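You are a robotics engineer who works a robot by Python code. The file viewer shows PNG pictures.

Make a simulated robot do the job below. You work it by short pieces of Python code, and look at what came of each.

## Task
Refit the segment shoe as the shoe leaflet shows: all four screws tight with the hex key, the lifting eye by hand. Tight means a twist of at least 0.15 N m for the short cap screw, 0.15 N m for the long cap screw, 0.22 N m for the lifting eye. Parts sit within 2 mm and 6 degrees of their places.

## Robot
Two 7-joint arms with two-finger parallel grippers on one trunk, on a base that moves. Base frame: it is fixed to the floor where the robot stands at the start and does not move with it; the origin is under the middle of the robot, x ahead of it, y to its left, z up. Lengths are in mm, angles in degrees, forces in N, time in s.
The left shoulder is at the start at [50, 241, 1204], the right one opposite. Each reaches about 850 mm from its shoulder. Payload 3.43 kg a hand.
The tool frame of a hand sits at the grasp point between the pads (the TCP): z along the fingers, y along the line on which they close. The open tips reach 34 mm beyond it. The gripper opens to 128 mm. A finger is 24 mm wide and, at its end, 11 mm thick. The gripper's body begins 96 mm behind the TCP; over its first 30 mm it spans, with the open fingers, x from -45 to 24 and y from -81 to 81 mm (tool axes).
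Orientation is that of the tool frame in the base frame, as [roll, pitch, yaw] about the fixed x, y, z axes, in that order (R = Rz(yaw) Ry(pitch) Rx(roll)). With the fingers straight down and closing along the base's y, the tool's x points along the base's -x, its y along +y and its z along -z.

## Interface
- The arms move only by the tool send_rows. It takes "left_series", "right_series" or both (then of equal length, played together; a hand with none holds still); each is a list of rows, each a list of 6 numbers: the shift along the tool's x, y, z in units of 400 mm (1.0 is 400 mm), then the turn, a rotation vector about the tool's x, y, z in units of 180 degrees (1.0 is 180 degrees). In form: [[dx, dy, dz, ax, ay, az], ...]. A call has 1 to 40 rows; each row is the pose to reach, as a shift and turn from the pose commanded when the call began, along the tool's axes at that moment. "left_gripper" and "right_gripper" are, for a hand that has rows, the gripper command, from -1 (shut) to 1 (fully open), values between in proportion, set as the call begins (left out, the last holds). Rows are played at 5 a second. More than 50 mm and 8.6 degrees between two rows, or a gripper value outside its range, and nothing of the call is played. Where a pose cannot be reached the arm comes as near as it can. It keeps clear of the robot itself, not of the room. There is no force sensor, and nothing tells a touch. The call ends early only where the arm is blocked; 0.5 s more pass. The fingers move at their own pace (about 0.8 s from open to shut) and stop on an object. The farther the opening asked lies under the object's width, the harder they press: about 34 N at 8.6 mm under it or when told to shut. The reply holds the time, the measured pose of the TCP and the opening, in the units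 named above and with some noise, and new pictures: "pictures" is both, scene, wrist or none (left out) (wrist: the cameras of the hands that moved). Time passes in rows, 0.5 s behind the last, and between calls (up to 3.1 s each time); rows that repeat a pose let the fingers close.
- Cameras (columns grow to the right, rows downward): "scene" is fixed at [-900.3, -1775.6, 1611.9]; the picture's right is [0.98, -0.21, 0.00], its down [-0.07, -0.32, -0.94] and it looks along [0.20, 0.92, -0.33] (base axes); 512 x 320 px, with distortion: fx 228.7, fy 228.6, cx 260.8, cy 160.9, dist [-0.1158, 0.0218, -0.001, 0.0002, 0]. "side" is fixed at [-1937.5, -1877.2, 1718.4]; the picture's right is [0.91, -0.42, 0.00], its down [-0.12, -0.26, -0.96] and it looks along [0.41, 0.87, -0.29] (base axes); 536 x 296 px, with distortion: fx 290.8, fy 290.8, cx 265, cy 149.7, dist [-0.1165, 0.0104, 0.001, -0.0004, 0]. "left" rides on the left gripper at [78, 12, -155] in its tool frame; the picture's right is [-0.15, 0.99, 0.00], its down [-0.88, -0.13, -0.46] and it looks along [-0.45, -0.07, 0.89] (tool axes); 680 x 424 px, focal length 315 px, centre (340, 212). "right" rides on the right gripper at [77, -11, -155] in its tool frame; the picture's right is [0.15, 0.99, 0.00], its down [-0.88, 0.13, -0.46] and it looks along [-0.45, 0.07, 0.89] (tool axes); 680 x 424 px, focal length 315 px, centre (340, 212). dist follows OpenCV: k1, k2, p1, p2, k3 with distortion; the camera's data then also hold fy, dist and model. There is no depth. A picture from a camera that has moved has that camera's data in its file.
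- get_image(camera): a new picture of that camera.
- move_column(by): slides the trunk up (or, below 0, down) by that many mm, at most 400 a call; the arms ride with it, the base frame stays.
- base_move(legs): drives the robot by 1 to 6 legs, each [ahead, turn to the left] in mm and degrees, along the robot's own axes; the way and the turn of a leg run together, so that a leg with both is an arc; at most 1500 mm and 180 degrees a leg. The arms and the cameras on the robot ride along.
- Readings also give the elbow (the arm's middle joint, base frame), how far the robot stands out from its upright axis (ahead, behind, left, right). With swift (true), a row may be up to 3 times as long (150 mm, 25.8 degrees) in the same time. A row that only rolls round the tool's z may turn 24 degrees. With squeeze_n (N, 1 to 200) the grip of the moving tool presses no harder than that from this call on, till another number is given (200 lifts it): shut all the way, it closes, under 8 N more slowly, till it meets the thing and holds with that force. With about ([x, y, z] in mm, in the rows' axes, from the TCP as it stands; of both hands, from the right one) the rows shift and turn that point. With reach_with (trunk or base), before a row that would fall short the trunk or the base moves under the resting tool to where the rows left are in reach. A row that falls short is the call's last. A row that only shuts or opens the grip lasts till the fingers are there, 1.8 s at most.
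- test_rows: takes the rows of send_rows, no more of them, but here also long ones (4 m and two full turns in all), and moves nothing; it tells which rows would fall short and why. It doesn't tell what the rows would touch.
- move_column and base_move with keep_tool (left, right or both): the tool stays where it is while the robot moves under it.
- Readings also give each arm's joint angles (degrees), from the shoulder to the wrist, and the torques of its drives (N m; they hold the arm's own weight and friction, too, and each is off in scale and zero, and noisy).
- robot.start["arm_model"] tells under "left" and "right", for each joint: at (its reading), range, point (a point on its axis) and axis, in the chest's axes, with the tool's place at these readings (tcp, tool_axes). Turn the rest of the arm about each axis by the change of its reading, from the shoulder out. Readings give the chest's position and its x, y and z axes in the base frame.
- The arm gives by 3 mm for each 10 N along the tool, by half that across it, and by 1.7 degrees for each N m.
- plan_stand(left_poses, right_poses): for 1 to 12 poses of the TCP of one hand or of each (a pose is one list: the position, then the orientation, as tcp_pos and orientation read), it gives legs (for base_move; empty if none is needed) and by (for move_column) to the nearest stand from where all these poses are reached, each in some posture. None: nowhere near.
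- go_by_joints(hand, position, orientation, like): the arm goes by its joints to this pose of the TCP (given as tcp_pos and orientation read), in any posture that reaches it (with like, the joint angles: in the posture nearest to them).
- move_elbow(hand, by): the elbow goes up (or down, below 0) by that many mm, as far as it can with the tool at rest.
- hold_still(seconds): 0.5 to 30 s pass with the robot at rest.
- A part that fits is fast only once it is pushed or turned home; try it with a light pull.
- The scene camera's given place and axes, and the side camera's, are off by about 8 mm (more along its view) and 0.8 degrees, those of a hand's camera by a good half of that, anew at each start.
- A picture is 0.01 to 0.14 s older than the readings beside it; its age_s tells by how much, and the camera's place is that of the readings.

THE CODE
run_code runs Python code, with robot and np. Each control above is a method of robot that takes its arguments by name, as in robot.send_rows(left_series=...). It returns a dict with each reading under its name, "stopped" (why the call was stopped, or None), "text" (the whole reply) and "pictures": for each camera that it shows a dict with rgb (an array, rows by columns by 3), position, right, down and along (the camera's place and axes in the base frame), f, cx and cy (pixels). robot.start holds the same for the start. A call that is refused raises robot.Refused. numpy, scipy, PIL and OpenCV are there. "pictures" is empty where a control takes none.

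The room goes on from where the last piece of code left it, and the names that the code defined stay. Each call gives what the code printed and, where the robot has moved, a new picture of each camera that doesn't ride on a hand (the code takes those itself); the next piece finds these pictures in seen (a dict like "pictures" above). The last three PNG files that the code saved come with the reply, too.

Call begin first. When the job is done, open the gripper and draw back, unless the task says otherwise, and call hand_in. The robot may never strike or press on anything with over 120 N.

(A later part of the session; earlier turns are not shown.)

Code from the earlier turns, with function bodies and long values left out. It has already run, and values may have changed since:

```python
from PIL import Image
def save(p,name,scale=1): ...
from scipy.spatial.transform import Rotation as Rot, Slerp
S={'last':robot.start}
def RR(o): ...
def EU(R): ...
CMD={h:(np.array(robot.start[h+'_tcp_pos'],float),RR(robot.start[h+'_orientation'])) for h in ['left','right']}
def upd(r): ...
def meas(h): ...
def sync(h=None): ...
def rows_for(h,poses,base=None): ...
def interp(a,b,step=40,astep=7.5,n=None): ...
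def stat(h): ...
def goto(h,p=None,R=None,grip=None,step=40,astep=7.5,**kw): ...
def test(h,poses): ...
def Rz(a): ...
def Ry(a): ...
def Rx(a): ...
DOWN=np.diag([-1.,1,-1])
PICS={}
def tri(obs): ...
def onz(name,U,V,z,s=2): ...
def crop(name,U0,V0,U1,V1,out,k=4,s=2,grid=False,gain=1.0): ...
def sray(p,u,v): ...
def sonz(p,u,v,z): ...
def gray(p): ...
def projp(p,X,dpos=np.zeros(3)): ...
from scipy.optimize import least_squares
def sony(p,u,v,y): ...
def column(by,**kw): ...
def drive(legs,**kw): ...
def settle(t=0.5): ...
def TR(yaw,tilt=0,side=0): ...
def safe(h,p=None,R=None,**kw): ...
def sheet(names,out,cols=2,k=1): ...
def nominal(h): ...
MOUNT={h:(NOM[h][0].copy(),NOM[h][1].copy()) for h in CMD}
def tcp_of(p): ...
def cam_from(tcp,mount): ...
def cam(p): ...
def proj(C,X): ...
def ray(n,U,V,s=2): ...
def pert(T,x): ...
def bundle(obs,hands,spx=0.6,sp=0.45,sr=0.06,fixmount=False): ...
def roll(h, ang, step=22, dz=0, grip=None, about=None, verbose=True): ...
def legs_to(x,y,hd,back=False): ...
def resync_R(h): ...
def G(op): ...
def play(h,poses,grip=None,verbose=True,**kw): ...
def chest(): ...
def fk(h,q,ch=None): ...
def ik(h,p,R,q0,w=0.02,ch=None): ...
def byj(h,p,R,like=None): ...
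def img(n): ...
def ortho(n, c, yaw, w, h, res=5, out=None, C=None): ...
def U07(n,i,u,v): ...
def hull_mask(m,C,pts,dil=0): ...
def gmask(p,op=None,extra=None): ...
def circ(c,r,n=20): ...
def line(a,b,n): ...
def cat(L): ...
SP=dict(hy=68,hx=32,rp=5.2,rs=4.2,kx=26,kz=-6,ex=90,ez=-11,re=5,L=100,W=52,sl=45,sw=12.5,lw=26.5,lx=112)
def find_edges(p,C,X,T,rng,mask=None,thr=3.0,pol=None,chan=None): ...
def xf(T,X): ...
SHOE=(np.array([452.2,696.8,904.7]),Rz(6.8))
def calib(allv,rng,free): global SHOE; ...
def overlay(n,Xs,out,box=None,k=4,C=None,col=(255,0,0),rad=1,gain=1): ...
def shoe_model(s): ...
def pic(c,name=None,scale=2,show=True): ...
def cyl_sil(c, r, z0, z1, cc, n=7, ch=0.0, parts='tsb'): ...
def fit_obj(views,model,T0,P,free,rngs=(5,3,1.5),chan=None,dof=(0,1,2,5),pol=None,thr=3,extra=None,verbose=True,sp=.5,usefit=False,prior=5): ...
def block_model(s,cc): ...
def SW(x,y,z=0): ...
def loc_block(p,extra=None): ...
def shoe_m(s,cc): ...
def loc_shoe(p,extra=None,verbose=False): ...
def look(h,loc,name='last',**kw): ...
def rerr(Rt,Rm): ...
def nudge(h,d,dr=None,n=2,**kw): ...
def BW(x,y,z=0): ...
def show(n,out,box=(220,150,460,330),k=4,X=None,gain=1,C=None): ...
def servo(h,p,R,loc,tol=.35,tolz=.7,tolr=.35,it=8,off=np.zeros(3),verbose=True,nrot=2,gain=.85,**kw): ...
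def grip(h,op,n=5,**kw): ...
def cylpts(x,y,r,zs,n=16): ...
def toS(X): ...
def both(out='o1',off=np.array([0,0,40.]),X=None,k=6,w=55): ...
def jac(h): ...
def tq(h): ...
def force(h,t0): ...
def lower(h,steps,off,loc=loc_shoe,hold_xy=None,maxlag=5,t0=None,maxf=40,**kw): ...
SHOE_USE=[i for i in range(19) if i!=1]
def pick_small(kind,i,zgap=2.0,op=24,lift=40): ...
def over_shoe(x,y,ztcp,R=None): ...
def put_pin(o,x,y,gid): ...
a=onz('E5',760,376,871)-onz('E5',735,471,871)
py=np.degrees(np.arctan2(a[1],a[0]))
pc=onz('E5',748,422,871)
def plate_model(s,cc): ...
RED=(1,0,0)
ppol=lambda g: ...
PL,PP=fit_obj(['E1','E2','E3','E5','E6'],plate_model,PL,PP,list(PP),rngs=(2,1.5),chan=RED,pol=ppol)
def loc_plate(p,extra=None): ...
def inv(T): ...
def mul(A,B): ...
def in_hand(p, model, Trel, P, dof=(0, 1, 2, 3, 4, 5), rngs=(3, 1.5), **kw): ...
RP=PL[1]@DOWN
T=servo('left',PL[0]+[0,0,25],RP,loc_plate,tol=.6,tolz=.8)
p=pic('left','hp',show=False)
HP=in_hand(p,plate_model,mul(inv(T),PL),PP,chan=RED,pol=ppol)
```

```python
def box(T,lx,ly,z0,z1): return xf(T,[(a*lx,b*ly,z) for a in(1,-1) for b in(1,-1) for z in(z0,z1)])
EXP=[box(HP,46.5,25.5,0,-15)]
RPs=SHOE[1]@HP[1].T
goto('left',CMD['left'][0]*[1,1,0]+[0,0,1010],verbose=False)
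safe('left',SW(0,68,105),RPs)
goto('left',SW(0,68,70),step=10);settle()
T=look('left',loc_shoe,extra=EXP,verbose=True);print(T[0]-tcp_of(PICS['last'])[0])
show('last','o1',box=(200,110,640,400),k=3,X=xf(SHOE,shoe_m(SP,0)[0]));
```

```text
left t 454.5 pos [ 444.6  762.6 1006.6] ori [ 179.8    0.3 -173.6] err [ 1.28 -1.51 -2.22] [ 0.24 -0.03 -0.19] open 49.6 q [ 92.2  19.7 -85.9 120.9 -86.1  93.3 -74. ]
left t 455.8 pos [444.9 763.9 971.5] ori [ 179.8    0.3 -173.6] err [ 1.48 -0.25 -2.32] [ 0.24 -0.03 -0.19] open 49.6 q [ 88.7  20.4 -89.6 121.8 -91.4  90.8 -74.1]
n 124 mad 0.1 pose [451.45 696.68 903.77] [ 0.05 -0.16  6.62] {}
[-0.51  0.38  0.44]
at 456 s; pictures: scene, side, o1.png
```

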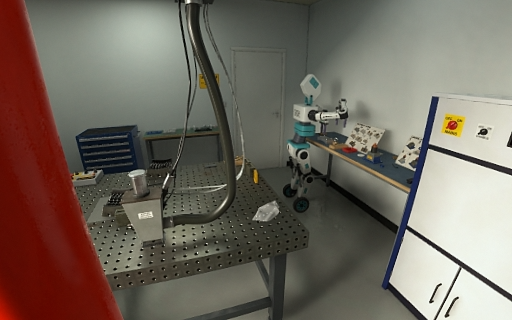

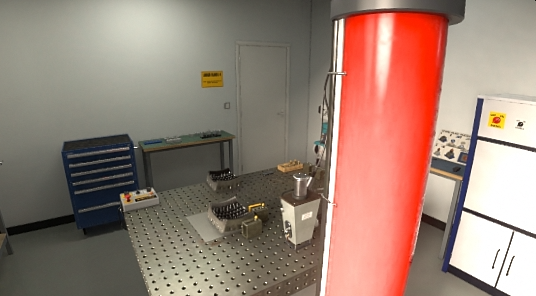

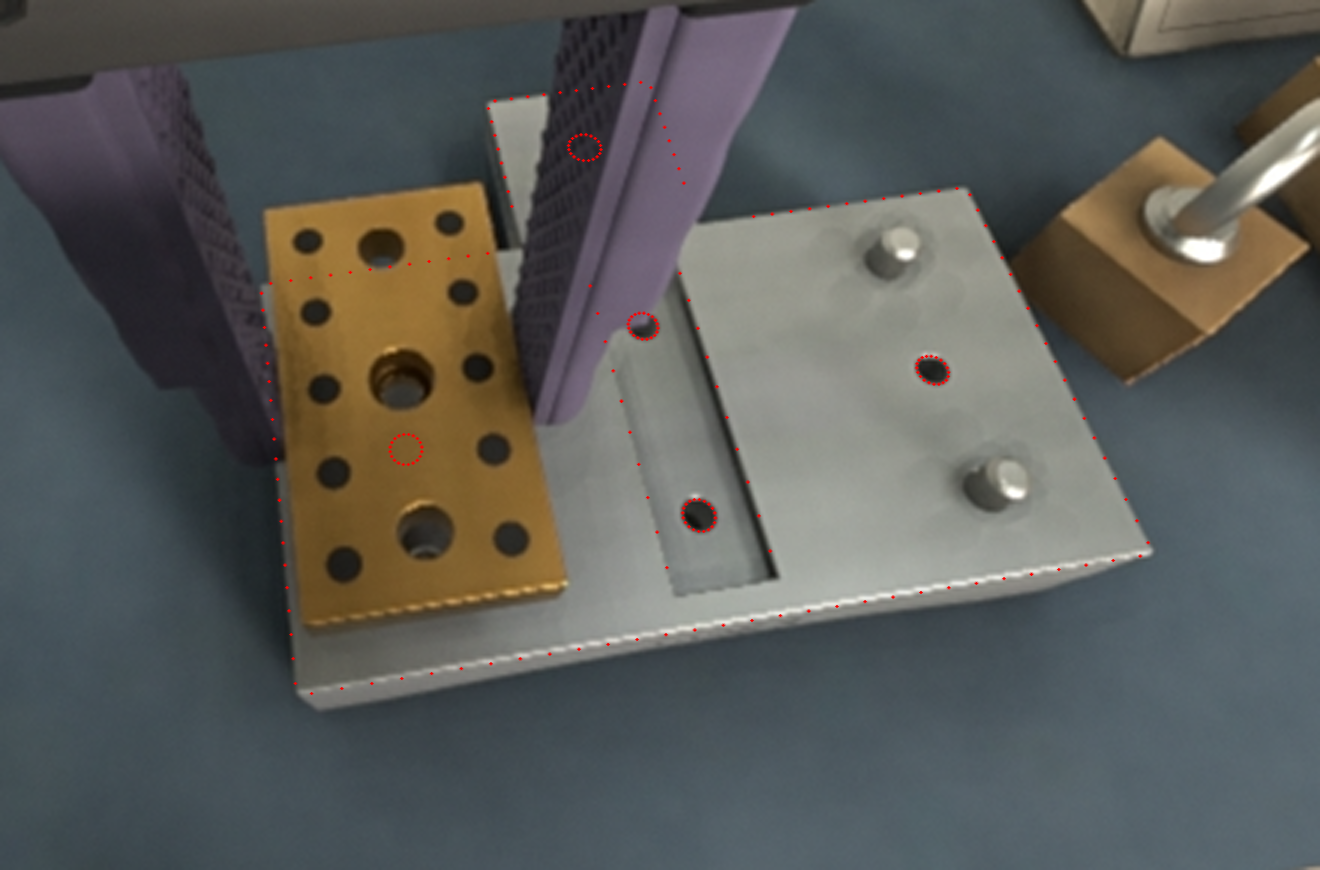

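```python
nudge('left',[0,0,-10])
servo('left',SW(0,68,30),RPs,loc_shoe,off=HP[0],tol=.4,extra=EXP,nrot=3,tolr=.3)
t0=tq('left')
T=lower('left',[2,2,2,2],HP[0],hold_xy=SW(0,68),maxlag=3,t0=t0,extra=EXP)
if toS(xf(T,HP[0])[0])[2]<24.5:
    T=lower('left',[2,2,2,2,2,2,2,2,2],HP[0],maxlag=6,t0=t0,extra=EXP)
in_hand(PICS['last'],plate_model,HP,PP,chan=RED,pol=ppol)
show('last','o1',box=(230,130,500,380),k=3.5);
```

```text
servo [-1.3 -0.7 -4.1] [-0.5  0.  -0.5] [-0.6 -0.2 -1.1] [-0.8  0.1  0.9] [ 0.2 -0.1  0.3] rot [-0.31  0.    0.19]
  down 2.0 tip [-0.9 68.6 28.8] lag 1.1 F [0. 0. 2.]
  down 4.0 tip [-1.1 68.8 26. ] lag 0.3 F [-0.  0.  2.]
  down 6.0 tip [ 0.1 68.5 24.3] lag 0.6 F [-0.  1.  2.]
  down 8.0 tip [ 0.  67.6 22.1] lag 0.4 F [-0.  1.  2.]
  down 2.0 tip [ 0.3 67.3 19.4] lag -0.6 F [-0.  1.  2.]
  down 4.0 tip [-0.3 68.3 17.6] lag -0.4 F [0. 0. 1.]
  down 6.0 tip [ 0.6 67.4 15.9] lag -0.2 F [0. 1. 2.]
  down 8.0 tip [ 0.5 67.3 14.2] lag 0.1 F [0. 3. 5.]
  down 10.0 tip [ 0.2 67.4 14.1] lag 2.0 F [2. 2. 8.]
  down 12.0 tip [ 0.2 67.4 14. ] lag 4.0 F [ 2.  3. 14.]
  down 14.0 tip [ 0.2 67.4 14. ] lag 6.0 F [ 2.  3. 15.]
  down 16.0 tip [ 0.2 67.4 14. ] lag 8.0 F [-0.  4. 19.]
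in hand [ 0.4  -0.33 25.32] rot [-0.07  0.08 -0.  ] n 140 mad 0.07
at 466 s; pictures: scene, side, o1.png
```

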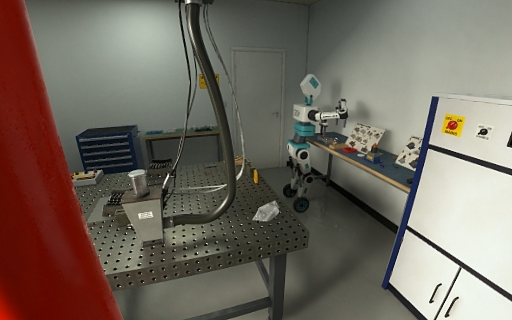

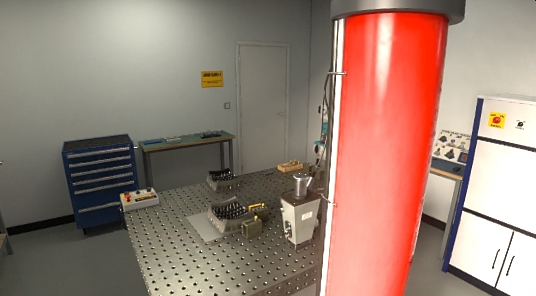

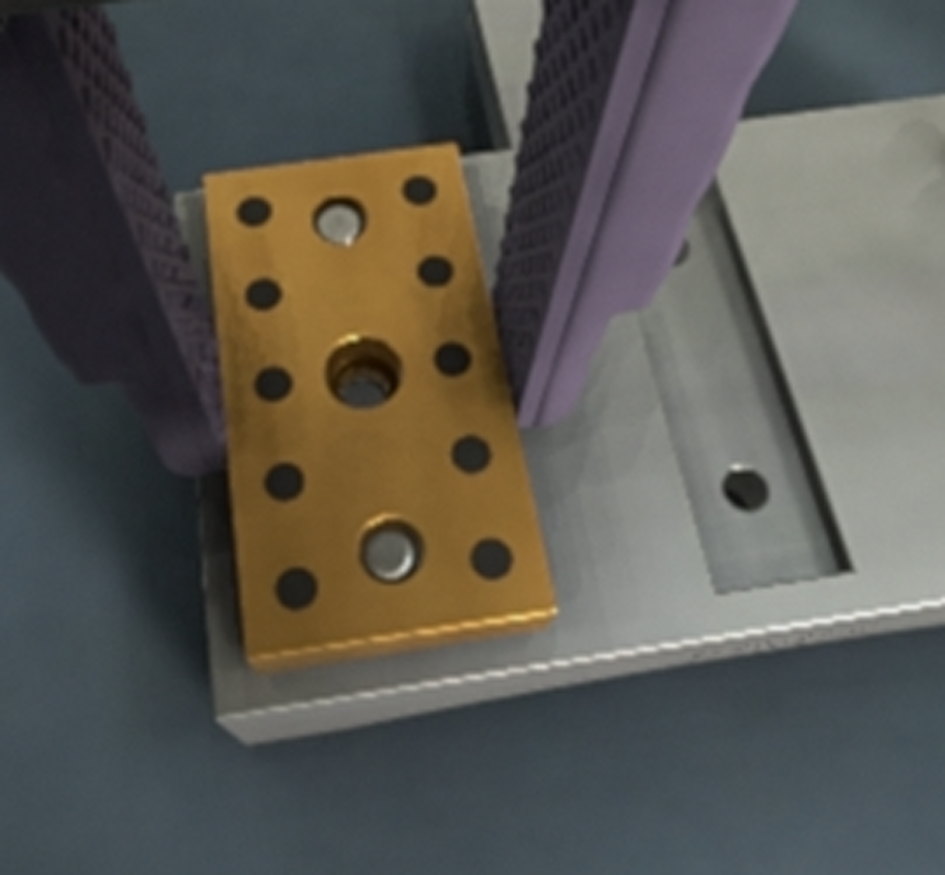

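```python
nudge('left',[0,0,7.5])
servo('left',SW(0,68,14),RPs,loc_shoe,off=HP[0],tol=.3,tolz=1,extra=EXP,nrot=0,it=4)
nudge('left',[0,0,-2])
grip('left',70,4)
nudge('left',[0,0,20]);goto('left',SW(0,68,110),grip=1,verbose=False);settle()
look('left',loc_shoe,extra=None)
fit_obj(['last'],plate_model,(SW(0,68,14),SHOE[1]),PP,[],rngs=(2,1.5),chan=RED,pol=ppol,usefit=True,sp=.01)
print(SW(0,68,14))
safe('left',[470,950,1150],TR(2))
safe('right',[470,480,1150],TR(2))
drive(legs_to(150,0,20))
```

```text
servo [-0.2  0.7 -0.1] [-0.2  0.7 -0.1] [ 0.2  0.6 -0.1] [ 0.2  0.7 -0. ] [0.2 0.5 0. ] rot [ 0.12 -0.05  0.17]
opening 69.8
n 150 mad 0.09 pose [443.7  764.6  917.43] [ 0.05 -0.16  6.45] {}
[443.57 764.21 917.82]
left t 475.5 pos [ 468.1  951.7 1151.1] ori [ 180.     0.2 -178.2] err [-1.9  1.7  1.1] [ 0.01 -0.2  -0.2 ] open 127.9 q [ 113.8   54.4  -81.   120.   -63.1  106.7 -109.3]
right t 476.4 pos [ 467.   482.  1144.7] ori [-179.9    0.4 -178.1] err [-3.   2.  -5.3] [-0.09 -0.4  -0.1 ] open 127.9 q [ 109.4   61.3  -75.6  124.1  -63.8  109.8 -111.4]
STOPPED stopped in leg 1: the robot was blocked (the scanner: something stands in the base's way); the commanded pose is now the measured one
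robot [135.6, 725.4, -29.7] stands [384.0, 280.0, 544.0, 568.0] chest [136.1, 720.7, 1212.4]
left t 483.5 pos [ 540.1  743.5 1152.9] ori [179.8   0.2 150.3] err [-1.1   2.21  1.2 ] [ 0.07 -0.27  0.2 ] open 127.9 q [ 113.8   54.3  -81.   120.1  -63.   106.8 -109. ]
right t 483.5 pos [ 290.9  342.4 1144.5] ori [-179.9    0.1  150.2] err [-1.49  3.28 -5.3 ] [-0.14 -0.04  0.1 ] open 127.9 q [ 109.3   61.2  -75.6  124.   -63.7  109.9 -111.5]
at 484 s; pictures: scene, side
```

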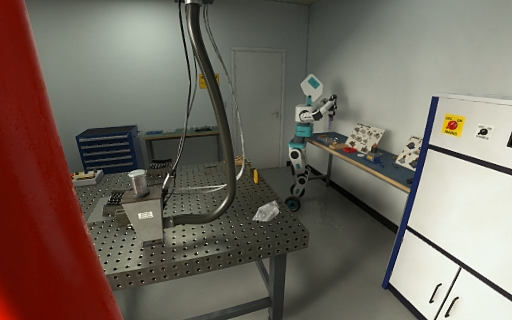

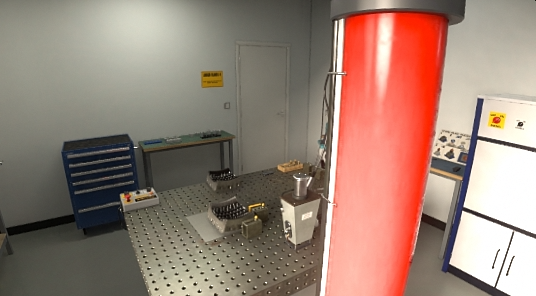

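```python
sync()
r=drive([[-110,0]])
if not r['stopped']: r=drive(legs_to(70,-40,15))
```

```text
robot [43.7, 774.6, -29.9] stands [384.0, 280.0, 544.0, 568.0] chest [41.8, 773.6, 1211.1]
left t 486.0 pos [ 445.9  797.3 1152.6] ori [179.8   0.2 150.4] err [0. 0. 0.] [0.  0.  0.3] open 127.9 q [ 113.8   54.3  -81.   120.1  -63.   106.8 -109. ]
right t 486.0 pos [ 199.1  396.4 1145. ] ori [-179.9    0.1  150.3] err [0. 0. 0.] [0.  0.  0.3] open 127.9 q [ 109.3   61.2  -75.6  124.   -63.7  109.9 -111.5]
robot [23.4, -38.1, 12.7] stands [384.0, 280.0, 544.0, 568.0] chest [23.6, -40.9, 1211.2]
left t 498.5 pos [ 307.1  246.6 1152. ] ori [ 179.8    0.2 -167.3] err [0. 0. 0.] [-0.  0. -0.] open 127.9 q [ 113.7   54.3  -80.8  120.1  -63.   106.9 -109. ]
right t 498.5 pos [ 394.4 -215.2 1146. ] ori [-179.9    0.1 -167.3] err [0. 0. 0.] [0.  0.  0.1] open 127.9 q [ 109.1   61.3  -75.4  124.   -63.7  110.  -111.6]
at 498 s; pictures: scene, side
```

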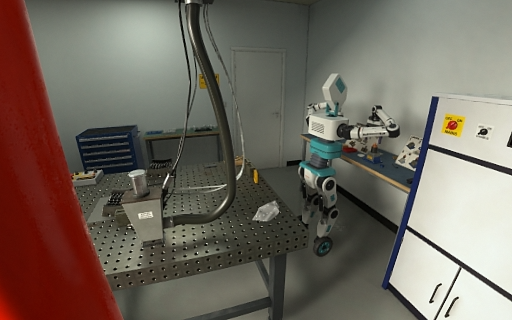

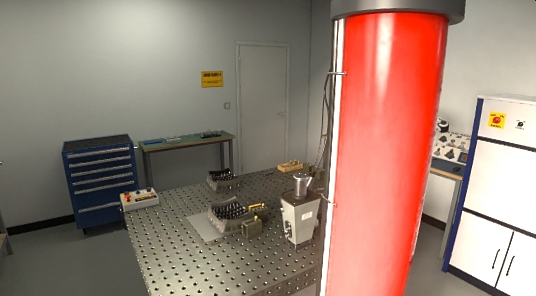

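```python
safe('left',[260,330,1170],TR(20))
safe('right',[400,-215,1200],TR(12))
r=drive([[185,0],[0,10]])
safe('right',[720,-60,1190],TR(5,10));settle();pic('right','F0',scale=1.5)
safe('right',[720,20,1190],TR(-5,10));settle();pic('right','F1',scale=1.5)
print(S['last']['right_elbow'])
```

```text
left t 500.2 pos [ 261.2  330.3 1169.8] ori [ 180.    -0.1 -160.2] err [ 1.2  0.3 -0.2] [-0.03  0.09 -0.2 ] open 127.9 q [ 119.    70.7  -80.9  121.   -60.9  115.1 -115.1]
right t 501.1 pos [ 401.3 -213.6 1196.1] ori [-179.8    0.  -167.8] err [ 1.3  1.4 -3.9] [-0.2  -0.04  0.2 ] open 127.9 q [ 123.4   58.   -84.4  116.   -57.5  111.5 -114.5]
robot [206.7, -0.2, 22.3] stands [376.0, 280.0, 592.0, 556.0] chest [207.1, -0.2, 1211.4]
left t 504.4 pos [ 377.4  405.4 1169.3] ori [ 179.7   -0.1 -150.4] err [ 1.08  0.18 -0.2 ] [ 0.21  0.24 -0.  ] open 127.9 q [ 118.5   70.9  -80.9  121.3  -61.3  114.9 -115.2]
right t 504.4 pos [ 608.6 -106.2 1197.7] ori [-179.8    0.1 -158.1] err [ 1.05  1.6  -3.9 ] [-0.15 -0.17  0.3 ] open 127.9 q [ 123.4   57.9  -84.2  116.   -57.4  111.5 -114.4]
right t 505.7 pos [ 721.3  -60.1 1185.6] ori [-179.8    9.9 -174.9] err [ 1.3 -0.1 -4.4] [-0.21  0.08  0.07] open 127.9 q [ 121.7   48.8  -92.9  101.1  -74.7  103.3 -110. ]
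right t 507.0 pos [ 721.8   24.3 1183.6] ori [-179.4    9.8  175.3] err [ 1.8  4.3 -6.4] [-0.57  0.25  0.2 ] open 127.9 q [120.7  32.9 -95.1  90.1 -74.2 101.2 -96.2]
[619.1, -257.8, 1347.4]
at 507 s; pictures: scene, side, F0.png, F1.png
```

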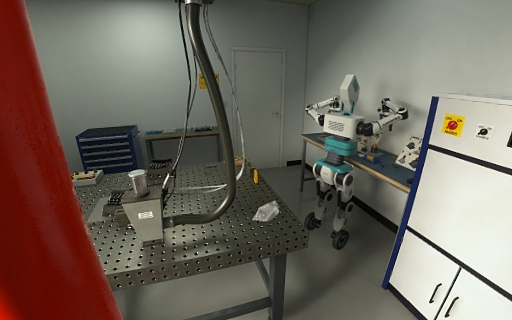

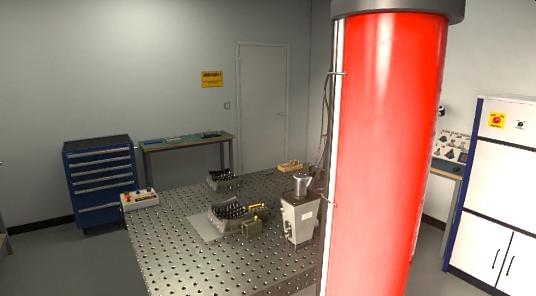

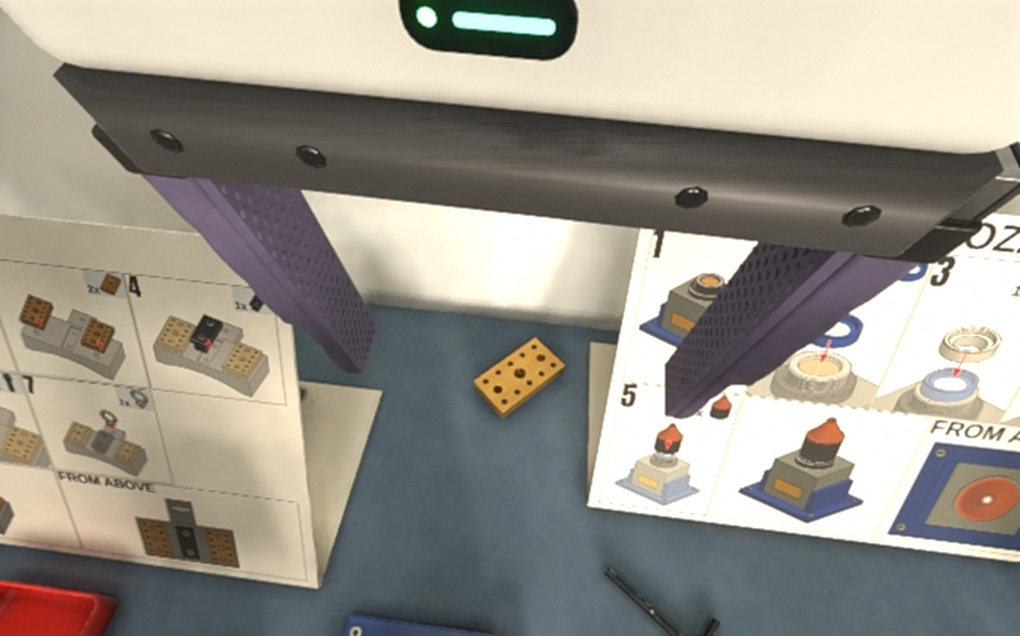

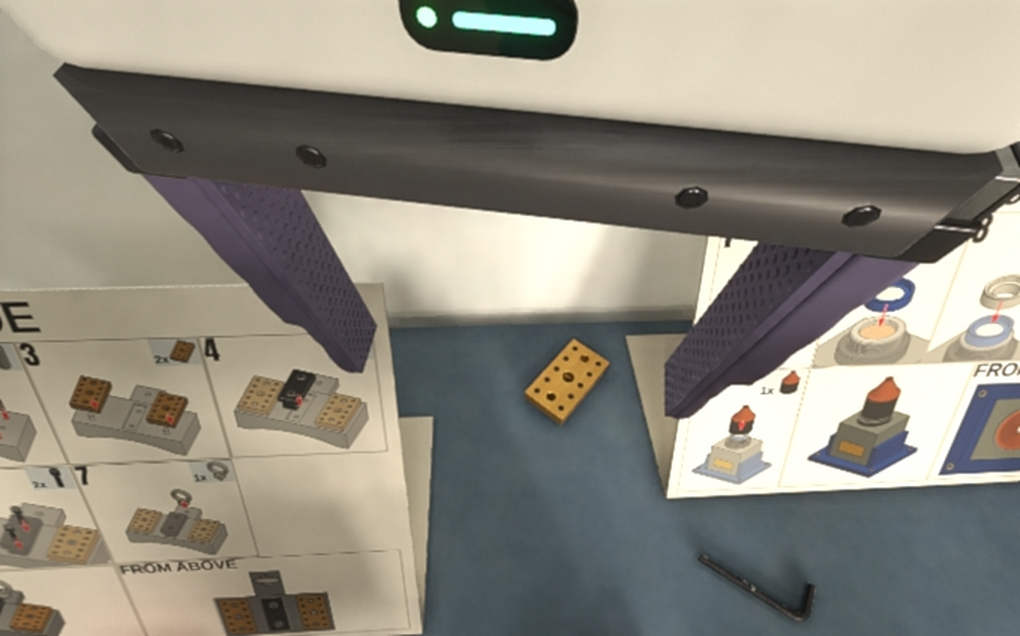

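```python
pc=onz('F0',519,374,874,1.5);a=onz('F0',540,358,874,1.5)-onz('F0',498,390,874,1.5);py=np.degrees(np.arctan2(a[1],a[0]));print(pc,py)
PL,_=fit_obj(['F0','F1'],plate_model,(pc,Rz(py)),PP,[],rngs=(3,2,1.5),chan=RED,pol=ppol,dof=(0,1,5))
print('R leaflet bl',tri([('F0',589,506,1.5),('F1',668,497,1.5)]))
print('R leaflet "1"',tri([('F0',656,245,1.5),('F1',727,243,1.5),('R1',573,290)]), 'foot back',onz('F0',590,342,861,1.5),onz('F1',627,336,861,1.5))
print('R leaflet tl',tri([('L5',1218,103),('L1',929,234)]), 'edge',onz('F0',640,232,1050,1.5),onz('F1',709,240,1050,1.5))
print('L leaflet tr',tri([('F1',382,283,1.5),('L1',751,292)]),'br',onz('F0',318,587,861,1.5))
print('wall',onz('F1',400,328,860,1.5),onz('F1',690,321,860,1.5),onz('F0',380,305,860,1.5),onz('F0',610,329,860,1.5))
print('key',onz('F1',702,556,863,1.5),onz('F1',803,617,863,1.5),onz('F1',812,586,863,1.5))
```

```text
[888.71 -36.39 874.  ] -35.08474597621225
n 280 mad 0.25 pose [889.95 -37.41 874.  ] [  0.     0.   -36.11] {}
R leaflet bl (array([ 768.29, -132.38,  866.57]), array([0.4, 0.4]))
R leaflet "1" (array([ 892.3 , -130.77, 1086.99]), array([2.49, 3.72, 1.81])) foot back [ 960.84 -108.86  861.  ] [ 960.46 -111.32  861.  ]
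R leaflet tl (array([ 907.57, -111.  , 1127.36]), array([0.91, 0.91])) edge [ 950.91 -123.85 1050.  ] [ 930.13 -136.89 1050.  ]
L leaflet tr (array([ 795.59,  101.14, 1122.85]), array([0.2, 0.2])) br [646.42  86.   861.  ]
wall [950.98 164.78 860.  ] [ 990.77 -193.08  860.  ] [951.83 157.95 860.  ] [ 987.26 -130.49  860.  ]
key [ 719.44 -157.09  863.  ] [ 677.62 -234.41  863.  ] [ 701.68 -249.74  863.  ]
at 507 s; pictures: none, as the robot has not moved
```

```python
sync('right')
safe('right',[680,-20,1170],TR(-20))
safe('left',[480,260,1260],TR(-35,60));settle();pic('left','G0',show=False)
T=meas('right')
def boxp(x0,x1,y0,y1,z0,z1,n=6):
    P=[]
    for a in np.linspace(0,1,n):
        for u in (0,1):
            for v in (0,1):
                P+=[(a,u,v),(u,a,v),(u,v,a)]
    return np.array(P)*[x1-x0,y1-y0,z1-z0]+[x0,y0,z0]
GP=np.vstack([boxp(-45,24,-81,81,-126,-96),MOUNT['right'][0][None],[[0,0,-236]]])
a=overlay('G0',xf(T,GP),None,box=(170,100,510,424),k=2,rad=1.5,gain=1.3)
roll('right',-60,verbose=False);safe('right',[680,-20,1110],verbose=False);settle();pic('left','G1',show=False);T=meas('right')
b=overlay('G1',xf(T,GP),None,box=(170,100,510,424),k=2,rad=1.5,gain=1.3)
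Image.fromarray(np.hstack([a,b])).save('o1.png')
```

```text
right t 508.5 pos [ 677.   -21.5 1171.9] ori [179.5   0.2 160. ] err [-3.  -1.5  1.9] [ 0.4  -0.36  0.  ] open 127.9 q [121.4  42.7 -94.9  99.2 -64.7 101.9 -79.5]
left t 511.4 pos [ 481.   261.3 1261.2] ori [179.9  59.8 144.9] err [1.  1.3 1.2] [ 0.16  0.13 -0.01] open 127.9 q [ 114.    80.1  -71.3  135.7  -61.9   55.5 -172. ]
at 514 s; pictures: scene, side, o1.png
```

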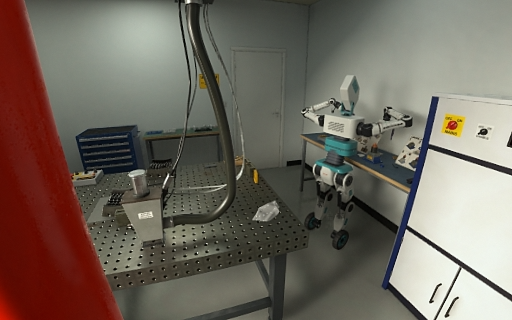

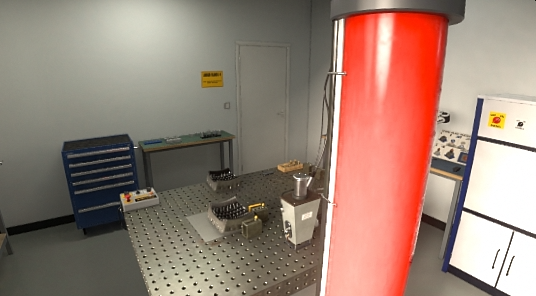

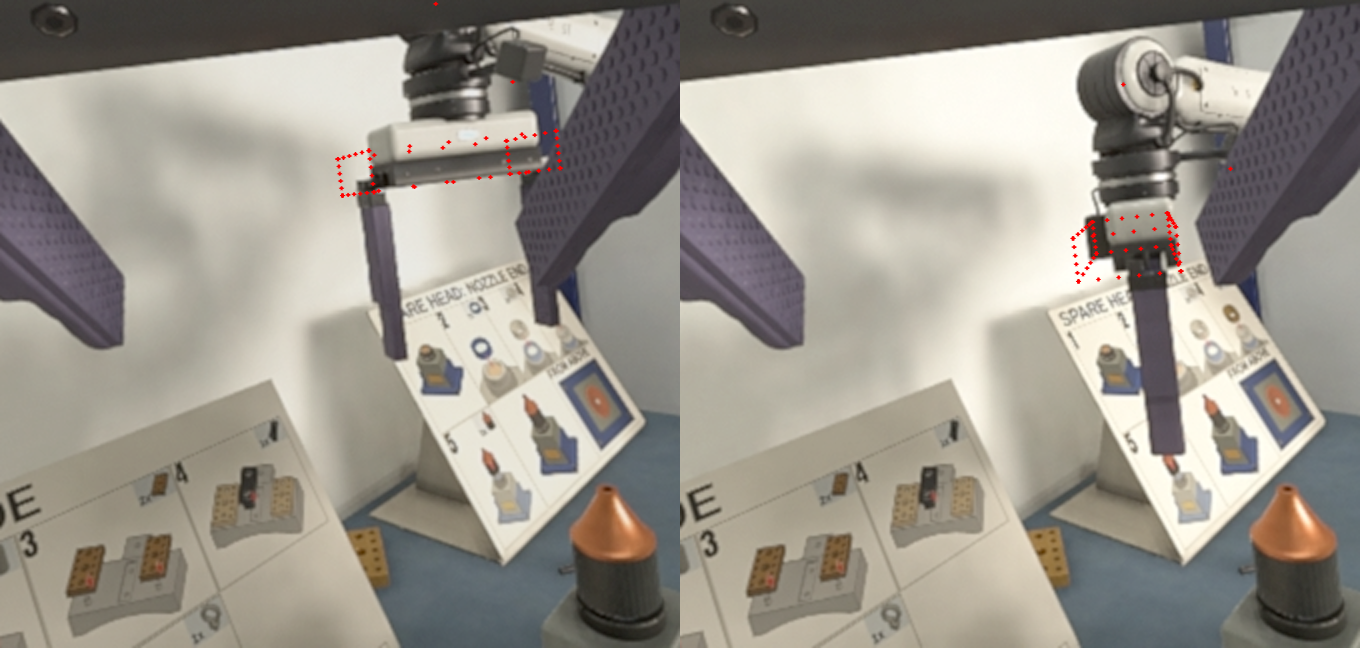

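```python
def grip_pts(h,op):
    P=[boxp(-24,24,-81,81,-140,-96,9),boxp(-45,-24,-40,40,-135,-100,4),boxp(-36,36,-36,36,-200,-140,4),boxp(-42,42,-42,42,-275,-200,4)]
    for s in(1,-1): P.append(boxp(-12,12,s*op/2,s*(op/2+16),-96,34.5,8))
    C=MOUNT[h];P.append(xf(C,boxp(-24,24,-24,24,-45,2,4)))
    return np.vstack(P)
def rect(a,b,c,n=45):
    a,b,c=map(np.array,(a,b,c));u,v=np.meshgrid(np.linspace(0,1,n),np.linspace(0,1,n))
    return a+u.reshape(-1,1)*(b-a)+v.reshape(-1,1)*(c-a)
from scipy.spatial import cKDTree
OB={'Rleaf':cKDTree(rect((768,-132,860),(908,-111,1127),(790,-320,860))),'Lleaf':cKDTree(rect((646,86,860),(796,101,1123),(598,492,860),70)),
    'noz':cKDTree(np.vstack([circ((585,-35,z),r,24)[0] for z,r in[(1031,6),(1015,18),(1000,28),(980,28),(960,28)]]+[boxp(535,635,-80,10,860,950,12)])),
    'wall':cKDTree(rect((951,165,860),(991,-193,860),(951,165,1400),80))}
def clear(h,poses,op,q=None):
    out={}
    q=np.array(S['last'][h+'_joint angles'])
    for T in poses:
        q,e=ik(h,T[0],T[1],q);pts=fk(h,q)[2]
        P=xf(T,grip_pts(h,op));fa=pts[3]+np.linspace(0,1,12)[:,None]*(pts[5]-pts[3])
        for k,t in OB.items(): out[k]=min(out.get(k,1e9),t.query(P)[0].min(),t.query(fa)[0].min()-50)
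    return {k:round(float(v)) for k,v in out.items()},q.round(),round(e,1)
ax=PL[1][:,0]
for tilt in (10,15,20):
  for o in (0,10):
    Rg=TR(EU(PL[1])[2],tilt);tipc=PL[0]-o*ax+[0,0,-12+12*np.sin(np.radians(tilt))]
    Tg=(tipc-Rg[:,2]*34.5,Rg);T1=(Tg[0]+[0,0,35],Rg);T0=(np.array([790,-35,1090.]),TR(-10,tilt))
    print(tilt,o,clear('right',[Tg,T1],72),clear('right',interp(T0,T1,15),72)[0])
```

```text
10 0 ({'Rleaf': 18, 'Lleaf': 37, 'noz': 155, 'wall': 28}, array([  94.,   30., -106.,   62.,  -90.,   79.,  -90.]), np.float64(0.0)) {'Rleaf': 21, 'Lleaf': 40, 'noz': 166, 'wall': 28}
10 10 ({'Rleaf': 24, 'Lleaf': 31, 'noz': 149, 'wall': 35}, array([  94.,   30., -106.,   64.,  -91.,   79.,  -88.]), np.float64(0.0)) {'Rleaf': 30, 'Lleaf': 37, 'noz': 162, 'wall': 35}
15 0 ({'Rleaf': 26, 'Lleaf': 26, 'noz': 139, 'wall': 36}, array([  94.,   30., -107.,   66.,  -96.,   79.,  -84.]), np.float64(0.0)) {'Rleaf': 31, 'Lleaf': 32, 'noz': 151, 'wall': 36}
15 10 ({'Rleaf': 33, 'Lleaf': 21, 'noz': 133, 'wall': 44}, array([  94.,   30., -107.,   68.,  -96.,   80.,  -82.]), np.float64(0.0)) {'Rleaf': 36, 'Lleaf': 28, 'noz': 148, 'wall': 44}
20 0 ({'Rleaf': 35, 'Lleaf': 17, 'noz': 123, 'wall': 40}, array([  94.,   30., -107.,   70., -102.,   80.,  -79.]), np.float64(0.0)) {'Rleaf': 32, 'Lleaf': 24, 'noz': 136, 'wall': 40}
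20 10 ({'Rleaf': 43, 'Lleaf': 14, 'noz': 118, 'wall': 47}, array([  94.,   30., -107.,   72., -102.,   81.,  -77.]), np.float64(0.0)) {'Rleaf': 36, 'Lleaf': 22, 'noz': 133, 'wall': 47}
at 514 s; pictures: none, as the robot has not moved
```

```python
sync('right')
safe('right',[760,-35,1120],TR(-10,13),grip=G(72))
def plate_grasp(tilt,o):
    Rg=TR(EU(PL[1])[2],tilt);tipc=PL[0]-o*PL[1][:,0]+[0,0,-11.5+12*np.sin(np.radians(tilt))]
    return tipc-Rg[:,2]*34.5,Rg
Tg=plate_grasp(13,5)
safe('right',[810,-35,1050],TR(-20,13),step=20)
settle();pic('right','F2',show=False)
safe('right',Tg[0]+[0,0,45],Tg[1],step=15,astep=4)
settle();pic('right','F3',show=False);pic('left','G2',show=False)
PL2,_=fit_obj(['F2','F3'],plate_model,PL,PP,[],rngs=(3,2,1.5),chan=RED,pol=ppol,dof=(0,1,2,5))
sheet(['F3','G2'],'s1')
```

```text
right t 516.0 pos [ 759.9  -36.3 1121. ] ori [179.8  13.3 170.1] err [-0.1 -1.3  1. ] [ 0.14 -0.33  0.15] open 72.1 q [ 117.2   44.5 -100.3   98.7  -82.8   94.7  -95.5]
right t 517.5 pos [ 810.7  -37.6 1053.9] ori [-179.8   13.1  160.2] err [ 0.7 -2.6  3.9] [-0.22 -0.03  0.15] open 72.1 q [ 109.1   41.2 -104.    89.6  -88.9   88.8  -91.2]
right t 520.1 pos [881.4 -31.1 946.6] ori [-179.8   13.3  144.3] err [ 1.76 -1.21  2.78] [-0.33 -0.13  0.36] open 72.1 q [  95.5   30.5 -106.9   65.2  -93.2   79.9  -86.5]
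n 290 mad 0.11 pose [890.39 -37.52 873.81] [  0.     0.   -36.11] {}
at 521 s; pictures: scene, side, s1.png
```

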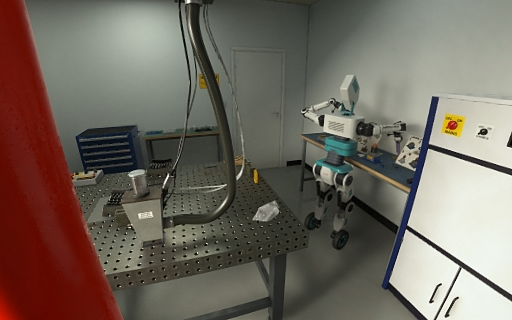

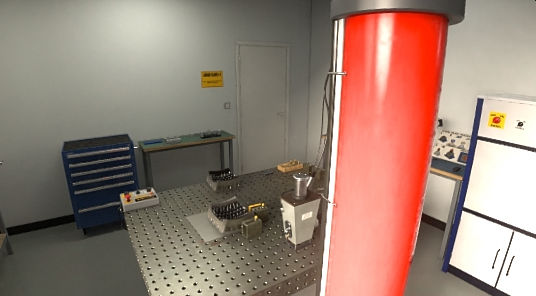

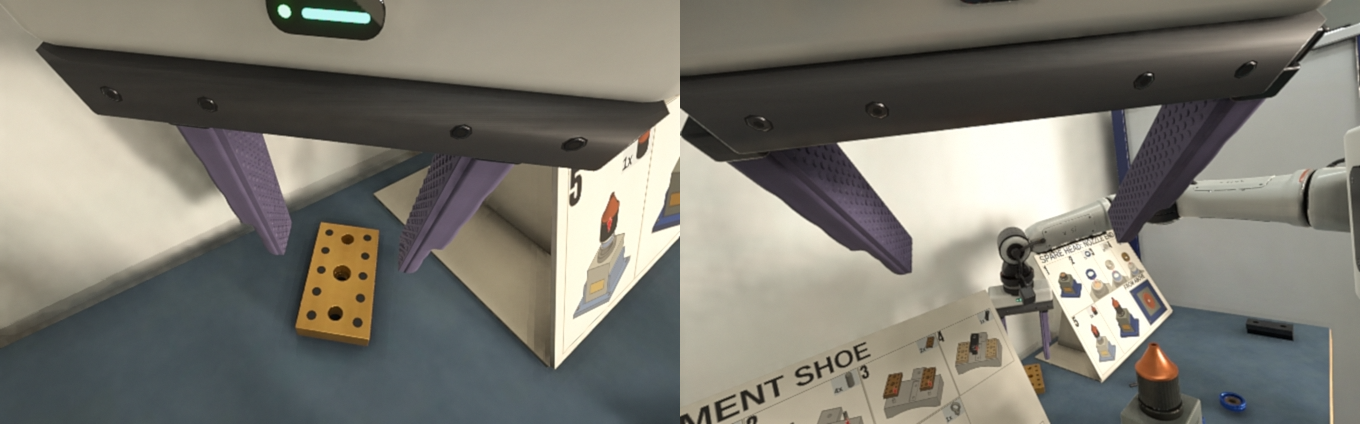

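```python
PL=PL2;Tg=plate_grasp(13,5)
nudge('right',[0,0,-25])
servo('right',Tg[0]+[0,0,16],Tg[1],loc_plate,tol=.8,tolz=1)
nudge('right',[0,0,-14])
T=servo('right',Tg[0],Tg[1],loc_plate,tol=.7,tolz=.6)
grip('right',30,6)
nudge('right',[0,0,10]);nudge('right',[0,0,35]);settle()
p=pic('right','hp',show=False)
HP=in_hand(p,plate_model,mul(inv(T),PL),PP,chan=RED,pol=ppol)
safe('right',[810,-35,1050],TR(-20,13),step=15,astep=4)
safe('right',[740,-45,1140],TR(0,13),step=20)
settle();p=pic('right','hp',show=False)
HP=in_hand(p,plate_model,HP,PP,chan=RED,pol=ppol)
pic('left','G2',show=False);sheet(['hp','G2'],'s1')
```

```text
servo [-0.8 -1.3 -7.1] [ 0.5  1.6 -1.6] [ 0.5 -0.8  0.5] [0.6 0.4 0.5] rot [0.11 0.35 0.07]
servo [ 0.2  1.4 -1.8] [-1.1  0.4 -0.9] [ 0.9 -0.5 -0.6] [ 0.7 -0.3 -0.7] [-0.5  0.2  0.2] rot [0.23 0.21 0.1 ]
opening 50.0
in hand [-6.22  0.07 26.71] rot [-0.05 13.26 -0.09] n 137 mad 0.07
right t 534.5 pos [ 810.   -34.1 1050.4] ori [-180.    13.   160.2] err [0.  0.9 0.4] [-0.   0.   0.2] open 50.0 q [ 108.7   40.9 -104.1   89.3  -88.9   88.3  -91. ]
right t 536.0 pos [ 739.1  -40.9 1143.2] ori [ 179.9   13.1 -179.8] err [-0.9  4.1  3.2] [ 0.1  -0.1   0.22] open 50.0 q [ 120.    47.1  -97.9  102.6  -80.    96.4 -103.7]
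in hand [-6.22  0.06 26.7 ] rot [-0.06 13.28 -0.07] n 126 mad 0.07
at 537 s; pictures: scene, side, s1.png
```

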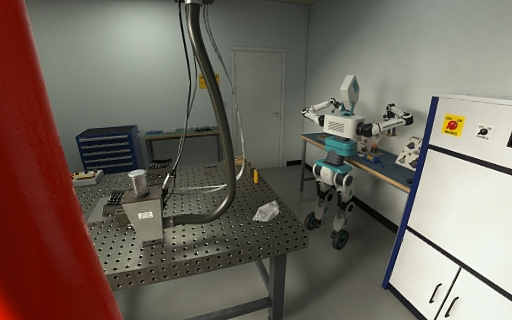

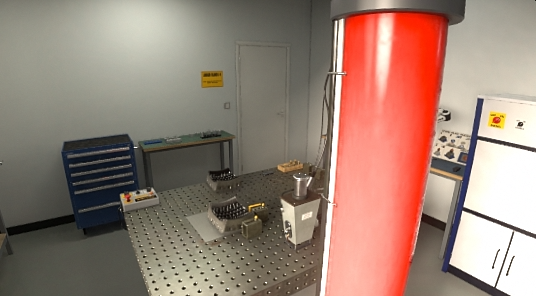

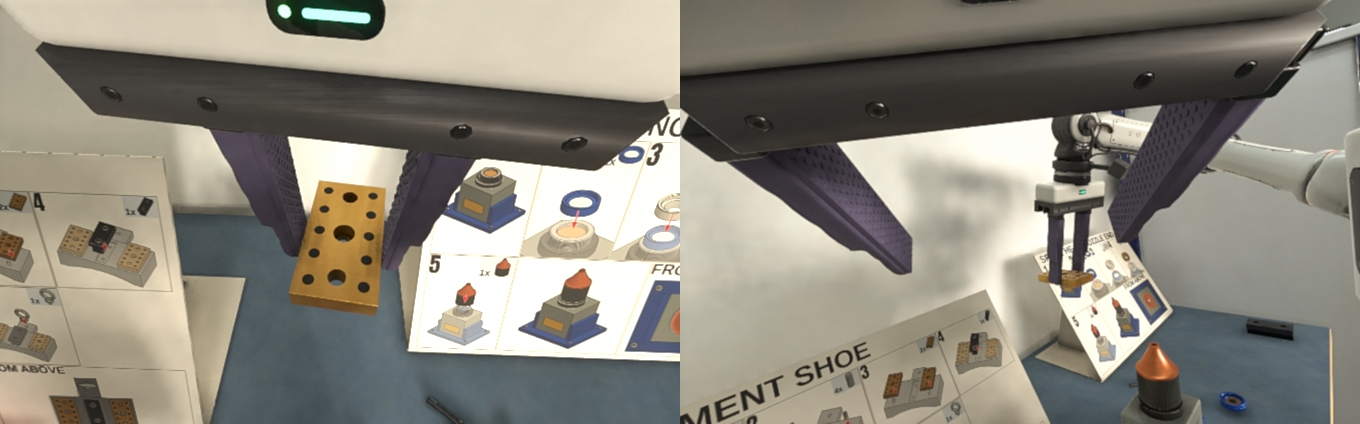

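```python
safe('right',[590,-110,1150],TR(20,13),step=25)
safe('left',[420,380,1200],TR(22))
r=drive([[-160,0]])
if not r['stopped']:
    r=drive(legs_to(20,700,7))
```

```text
right t 538.4 pos [ 590.7 -112.1 1156.5] ori [-179.8   13.6 -159.7] err [ 0.7 -2.1  6.5] [ 0.02 -0.63  0.25] open 50.0 q [ 129.5   66.3  -88.8  134.5  -65.   100.6 -107.6]
left t 541.0 pos [ 421.7  382.7 1200.6] ori [-180.    -0.1 -158. ] err [1.7 2.7 0.6] [-0.04  0.09  0.  ] open 127.9 q [ 125.9   59.4  -87.6  111.9  -58.7  112.9 -120.9]
robot [62.5, -57.3, 21.7] stands [391.0, 280.0, 560.0, 575.0] chest [63.1, -58.4, 1207.0]
left t 543.7 pos [ 281.5  321.4 1201.1] ori [ 180.     0.1 -158.6] err [1.73 2.68 0.6 ] [ 0.04 -0.09  0.  ] open 127.9 q [ 125.9   59.4  -87.6  112.   -58.8  112.9 -120.9]
right t 543.7 pos [ 446.  -173.5 1155. ] ori [-179.9   13.3 -160.2] err [ 0.58 -2.31  6.3 ] [ 0.01 -0.32  0.38] open 50.0 q [ 129.5   66.1  -88.8  134.1  -64.8  100.9 -107.8]
robot [2.7, 691.2, 9.0] stands [392.0, 280.0, 560.0, 575.0] chest [1.3, 688.2, 1206.5]
left t 555.4 pos [ 299.4 1012.4 1198.7] ori [ 179.8    0.  -171.3] err [2.28 2.24 0.6 ] [0.2  0.03 0.  ] open 127.9 q [ 125.7   59.4  -87.4  112.   -58.9  112.9 -120.9]
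right t 555.4 pos [ 349.6  492.9 1156.2] ori [-180.    13.2 -172.8] err [ 0.05 -2.38  6.3 ] [ 0.02 -0.2   0.5 ] open 50.0 q [ 129.4   66.2  -88.6  134.1  -64.7  101.  -107.7]
at 555 s; pictures: scene, side
```

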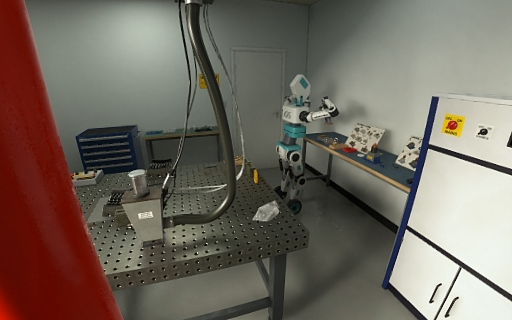

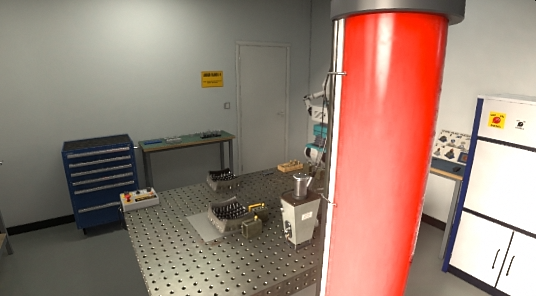

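```python
OCC=[((-47,42,0),(47,94,14.5))]
def hidden(X,cc,lo,hi):
    d=cc-X;d[np.abs(d)<1e-9]=1e-9
    a=(np.array(lo)-X)/d;b=(np.array(hi)-X)/d
    t0=np.minimum(a,b).max(1);t1=np.maximum(a,b).min(1)
    return (t1>np.maximum(t0,0))
def shoe_m(s,cc):
    X,T,g=shoe_model(s);k=np.isin(g,SHOE_USE)
    if np.ndim(cc):
        for lo,hi in OCC: k&=~hidden(X,cc,np.array(lo)-[1,1,1],np.array(hi)+1)
    return X[k],T[k],g[k]
sync('right')
p=pic('right','hp',show=False);HP=in_hand(p,plate_model,HP,PP,chan=RED,pol=ppol)
EXP=[box(HP,46.5,25.5,0,-15)]
RPs=SHOE[1]@HP[1].T
def tcp_for(x,y,z,R,off): return SW(x,y,z)-R@off
safe('right',tcp_for(0,-68,140,RPs,HP[0]),RPs,step=25)
goto('right',tcp_for(0,-68,50,RPs,HP[0]),step=12);settle()
T=look('right',loc_shoe,extra=EXP,verbose=True);print(T[0]-tcp_of(PICS['last'])[0])
show('last','o1',box=(60,110,560,400),k=2.6,X=xf(SHOE,shoe_m(SP,toS(cam('last')[0]))[0]));
```

```text
in hand [-6.2   0.05 26.65] rot [-0.06 13.3  -0.07] n 134 mad 0.07
right t 557.4 pos [ 445.6  628.2 1068.4] ori [ 180.    13.6 -173.4] err [-1.15  0.68  0.21] [ 0.02 -0.14  0.05] open 50.0 q [112.9  38.1 -98.1 117.  -84.6  85.3 -99.4]
right t 559.6 pos [447.8 627.2 977.1] ori [ 180.    13.6 -173.4] err [ 0.8  -0.43 -1.09] [ 0.02 -0.14  0.05] open 50.0 q [ 103.4   37.6 -105.4  119.2  -98.    77.2  -95. ]
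n 71 mad 0.13 pose [451.45 696.68 903.77] [ 0.05 -0.16  6.62] {}
[-1.15  0.3  -0.38]
at 560 s; pictures: scene, side, o1.png
```

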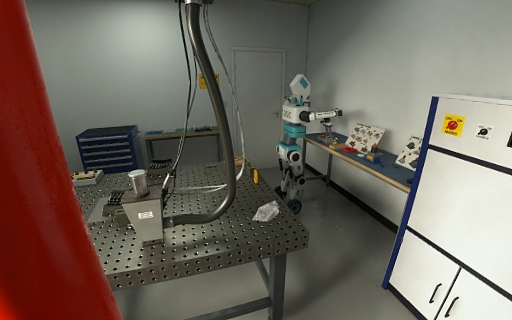

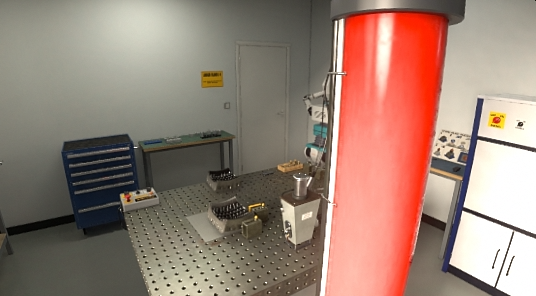

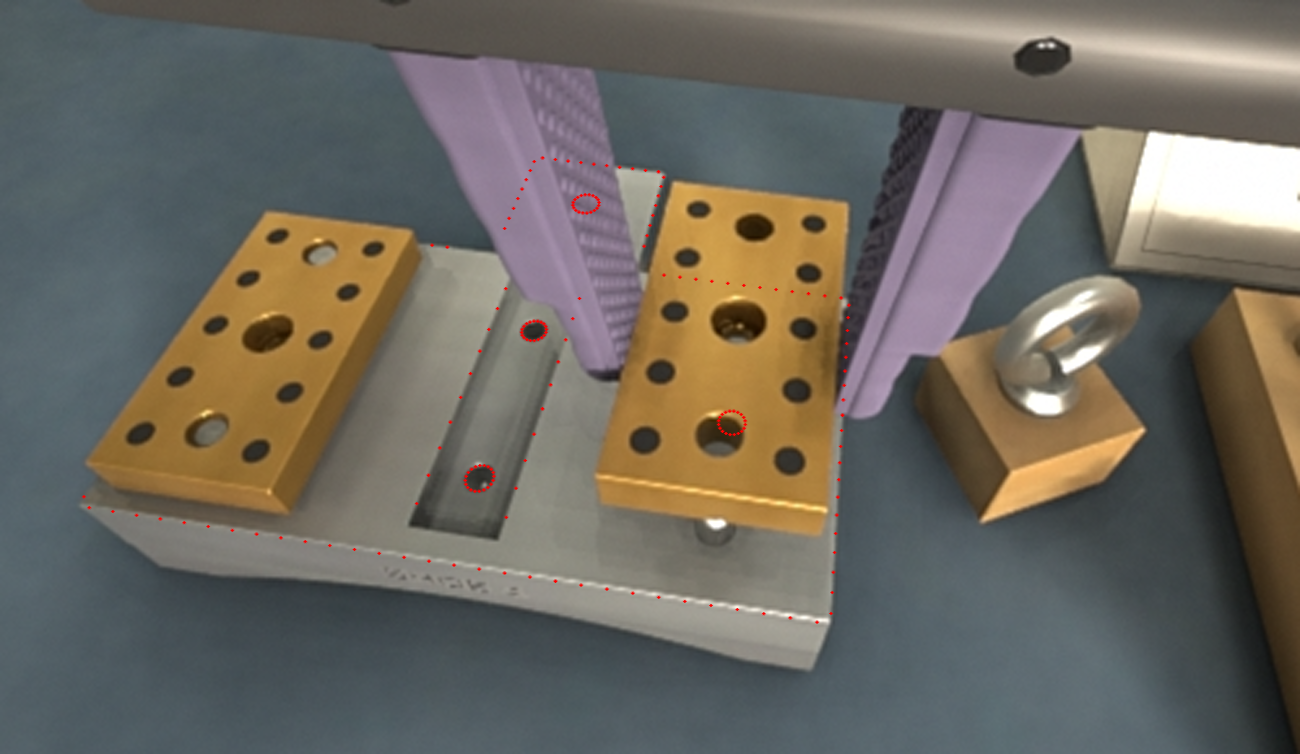

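```python
PLATES=[(toS([443.7,764.6,917.6]),Rz(-0.17))];print(PLATES)
def shoe_m(s,cc):
    X,T,g=shoe_model(s);k=np.isin(g,SHOE_USE)
    if np.ndim(cc):
        for lo,hi in OCC: k&=~hidden(X,cc,np.array(lo)-[1,1,1],np.array(hi)+1)
    X,T,g=X[k],T[k],g[k]
    for Tp in PLATES:
        a,b,_=cat([circ((i*18,b*16,0),3.24,10) for i in(-2,-1,0,1,2) for b in(1,-1)]);a=xf(Tp,a);k=np.ones(len(a),bool)
        if np.ndim(cc):
            for lo,hi in OCC:
                if hi[2]>16: k&=~hidden(a,cc,np.array(lo)-1,np.array(hi)+1)
        X=np.vstack([X,a[k]]);T=np.vstack([T,b[k]]);g=np.r_[g,np.zeros(k.sum(),int)]
    return X,T,g
nudge('right',[0,0,-16])
servo('right',SW(0,-68,30),RPs,loc_shoe,off=HP[0],tol=.4,extra=EXP,nrot=3,tolr=.3)
t0=tq('right')
T=lower('right',[2,2,2,2],HP[0],hold_xy=SW(0,-68),maxlag=3,t0=t0,extra=EXP)
if toS(xf(T,HP[0])[0])[2]<24.5:
    T=lower('right',[2,2,2,2,2,2,2,2,2],HP[0],hold_xy=SW(0,-68),maxlag=6,t0=t0,extra=EXP)
in_hand(PICS['last'],plate_model,HP,PP,chan=RED,pol=ppol)
show('last','o1',box=(60,130,500,380),k=2.8);
```

```text
[(array([ 0.17, 68.37, 13.77]), array([[ 1.,  0.,  0.],
       [-0.,  1., -0.],
       [-0.,  0.,  1.]]))]
servo [-0.8  0.  -3.5] [ 0.5 -0.3 -0.7] [ 0.5 -0.5  0.1] [-1.1 -0.   0.8] [-0.2  0.9  0.5] [ 0.3 -0.3  0.1] [ 0.1 -0.3 -1.2] [ 0.3 -0.3  0.2] [0.3 0.9 0.1] rot [-0.03  0.18 -0.02]
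  down 2.0 tip [  1.3 -68.2  27. ] lag -0.9 F [-0. -0.  1.]
  down 4.0 tip [ -0.5 -67.7  25.3] lag -0.6 F [-0. -0.  1.]
  down 6.0 tip [  0.7 -68.1  23.4] lag -0.6 F [-0. -1.  1.]
  down 8.0 tip [ -0.1 -67.9  21.7] lag -0.2 F [-0. -1.  1.]
  down 2.0 tip [ -0.3 -67.6  20.2] lag 0.5 F [ 1. -1.  2.]
  down 4.0 tip [ -0.3 -67.5  18.1] lag 0.4 F [ 1. -0.  1.]
  down 6.0 tip [ -0.1 -68.4  15.6] lag -0.1 F [1. 0. 2.]
  down 8.0 tip [  0.1 -68.4  13.9] lag 0.2 F [0. 1. 1.]
  down 10.0 tip [  0.1 -68.4  13.7] lag 2.0 F [ 0. -0.  5.]
  down 12.0 tip [  0.  -68.4  13.7] lag 4.0 F [0. 1. 9.]
  down 14.0 tip [ -0.  -68.4  13.7] lag 6.0 F [ 0. -3. 14.]
in hand [-6.25  0.06 26.75] rot [-0.1  13.37 -0.03] n 139 mad 0.08
at 572 s; pictures: scene, side, o1.png
```

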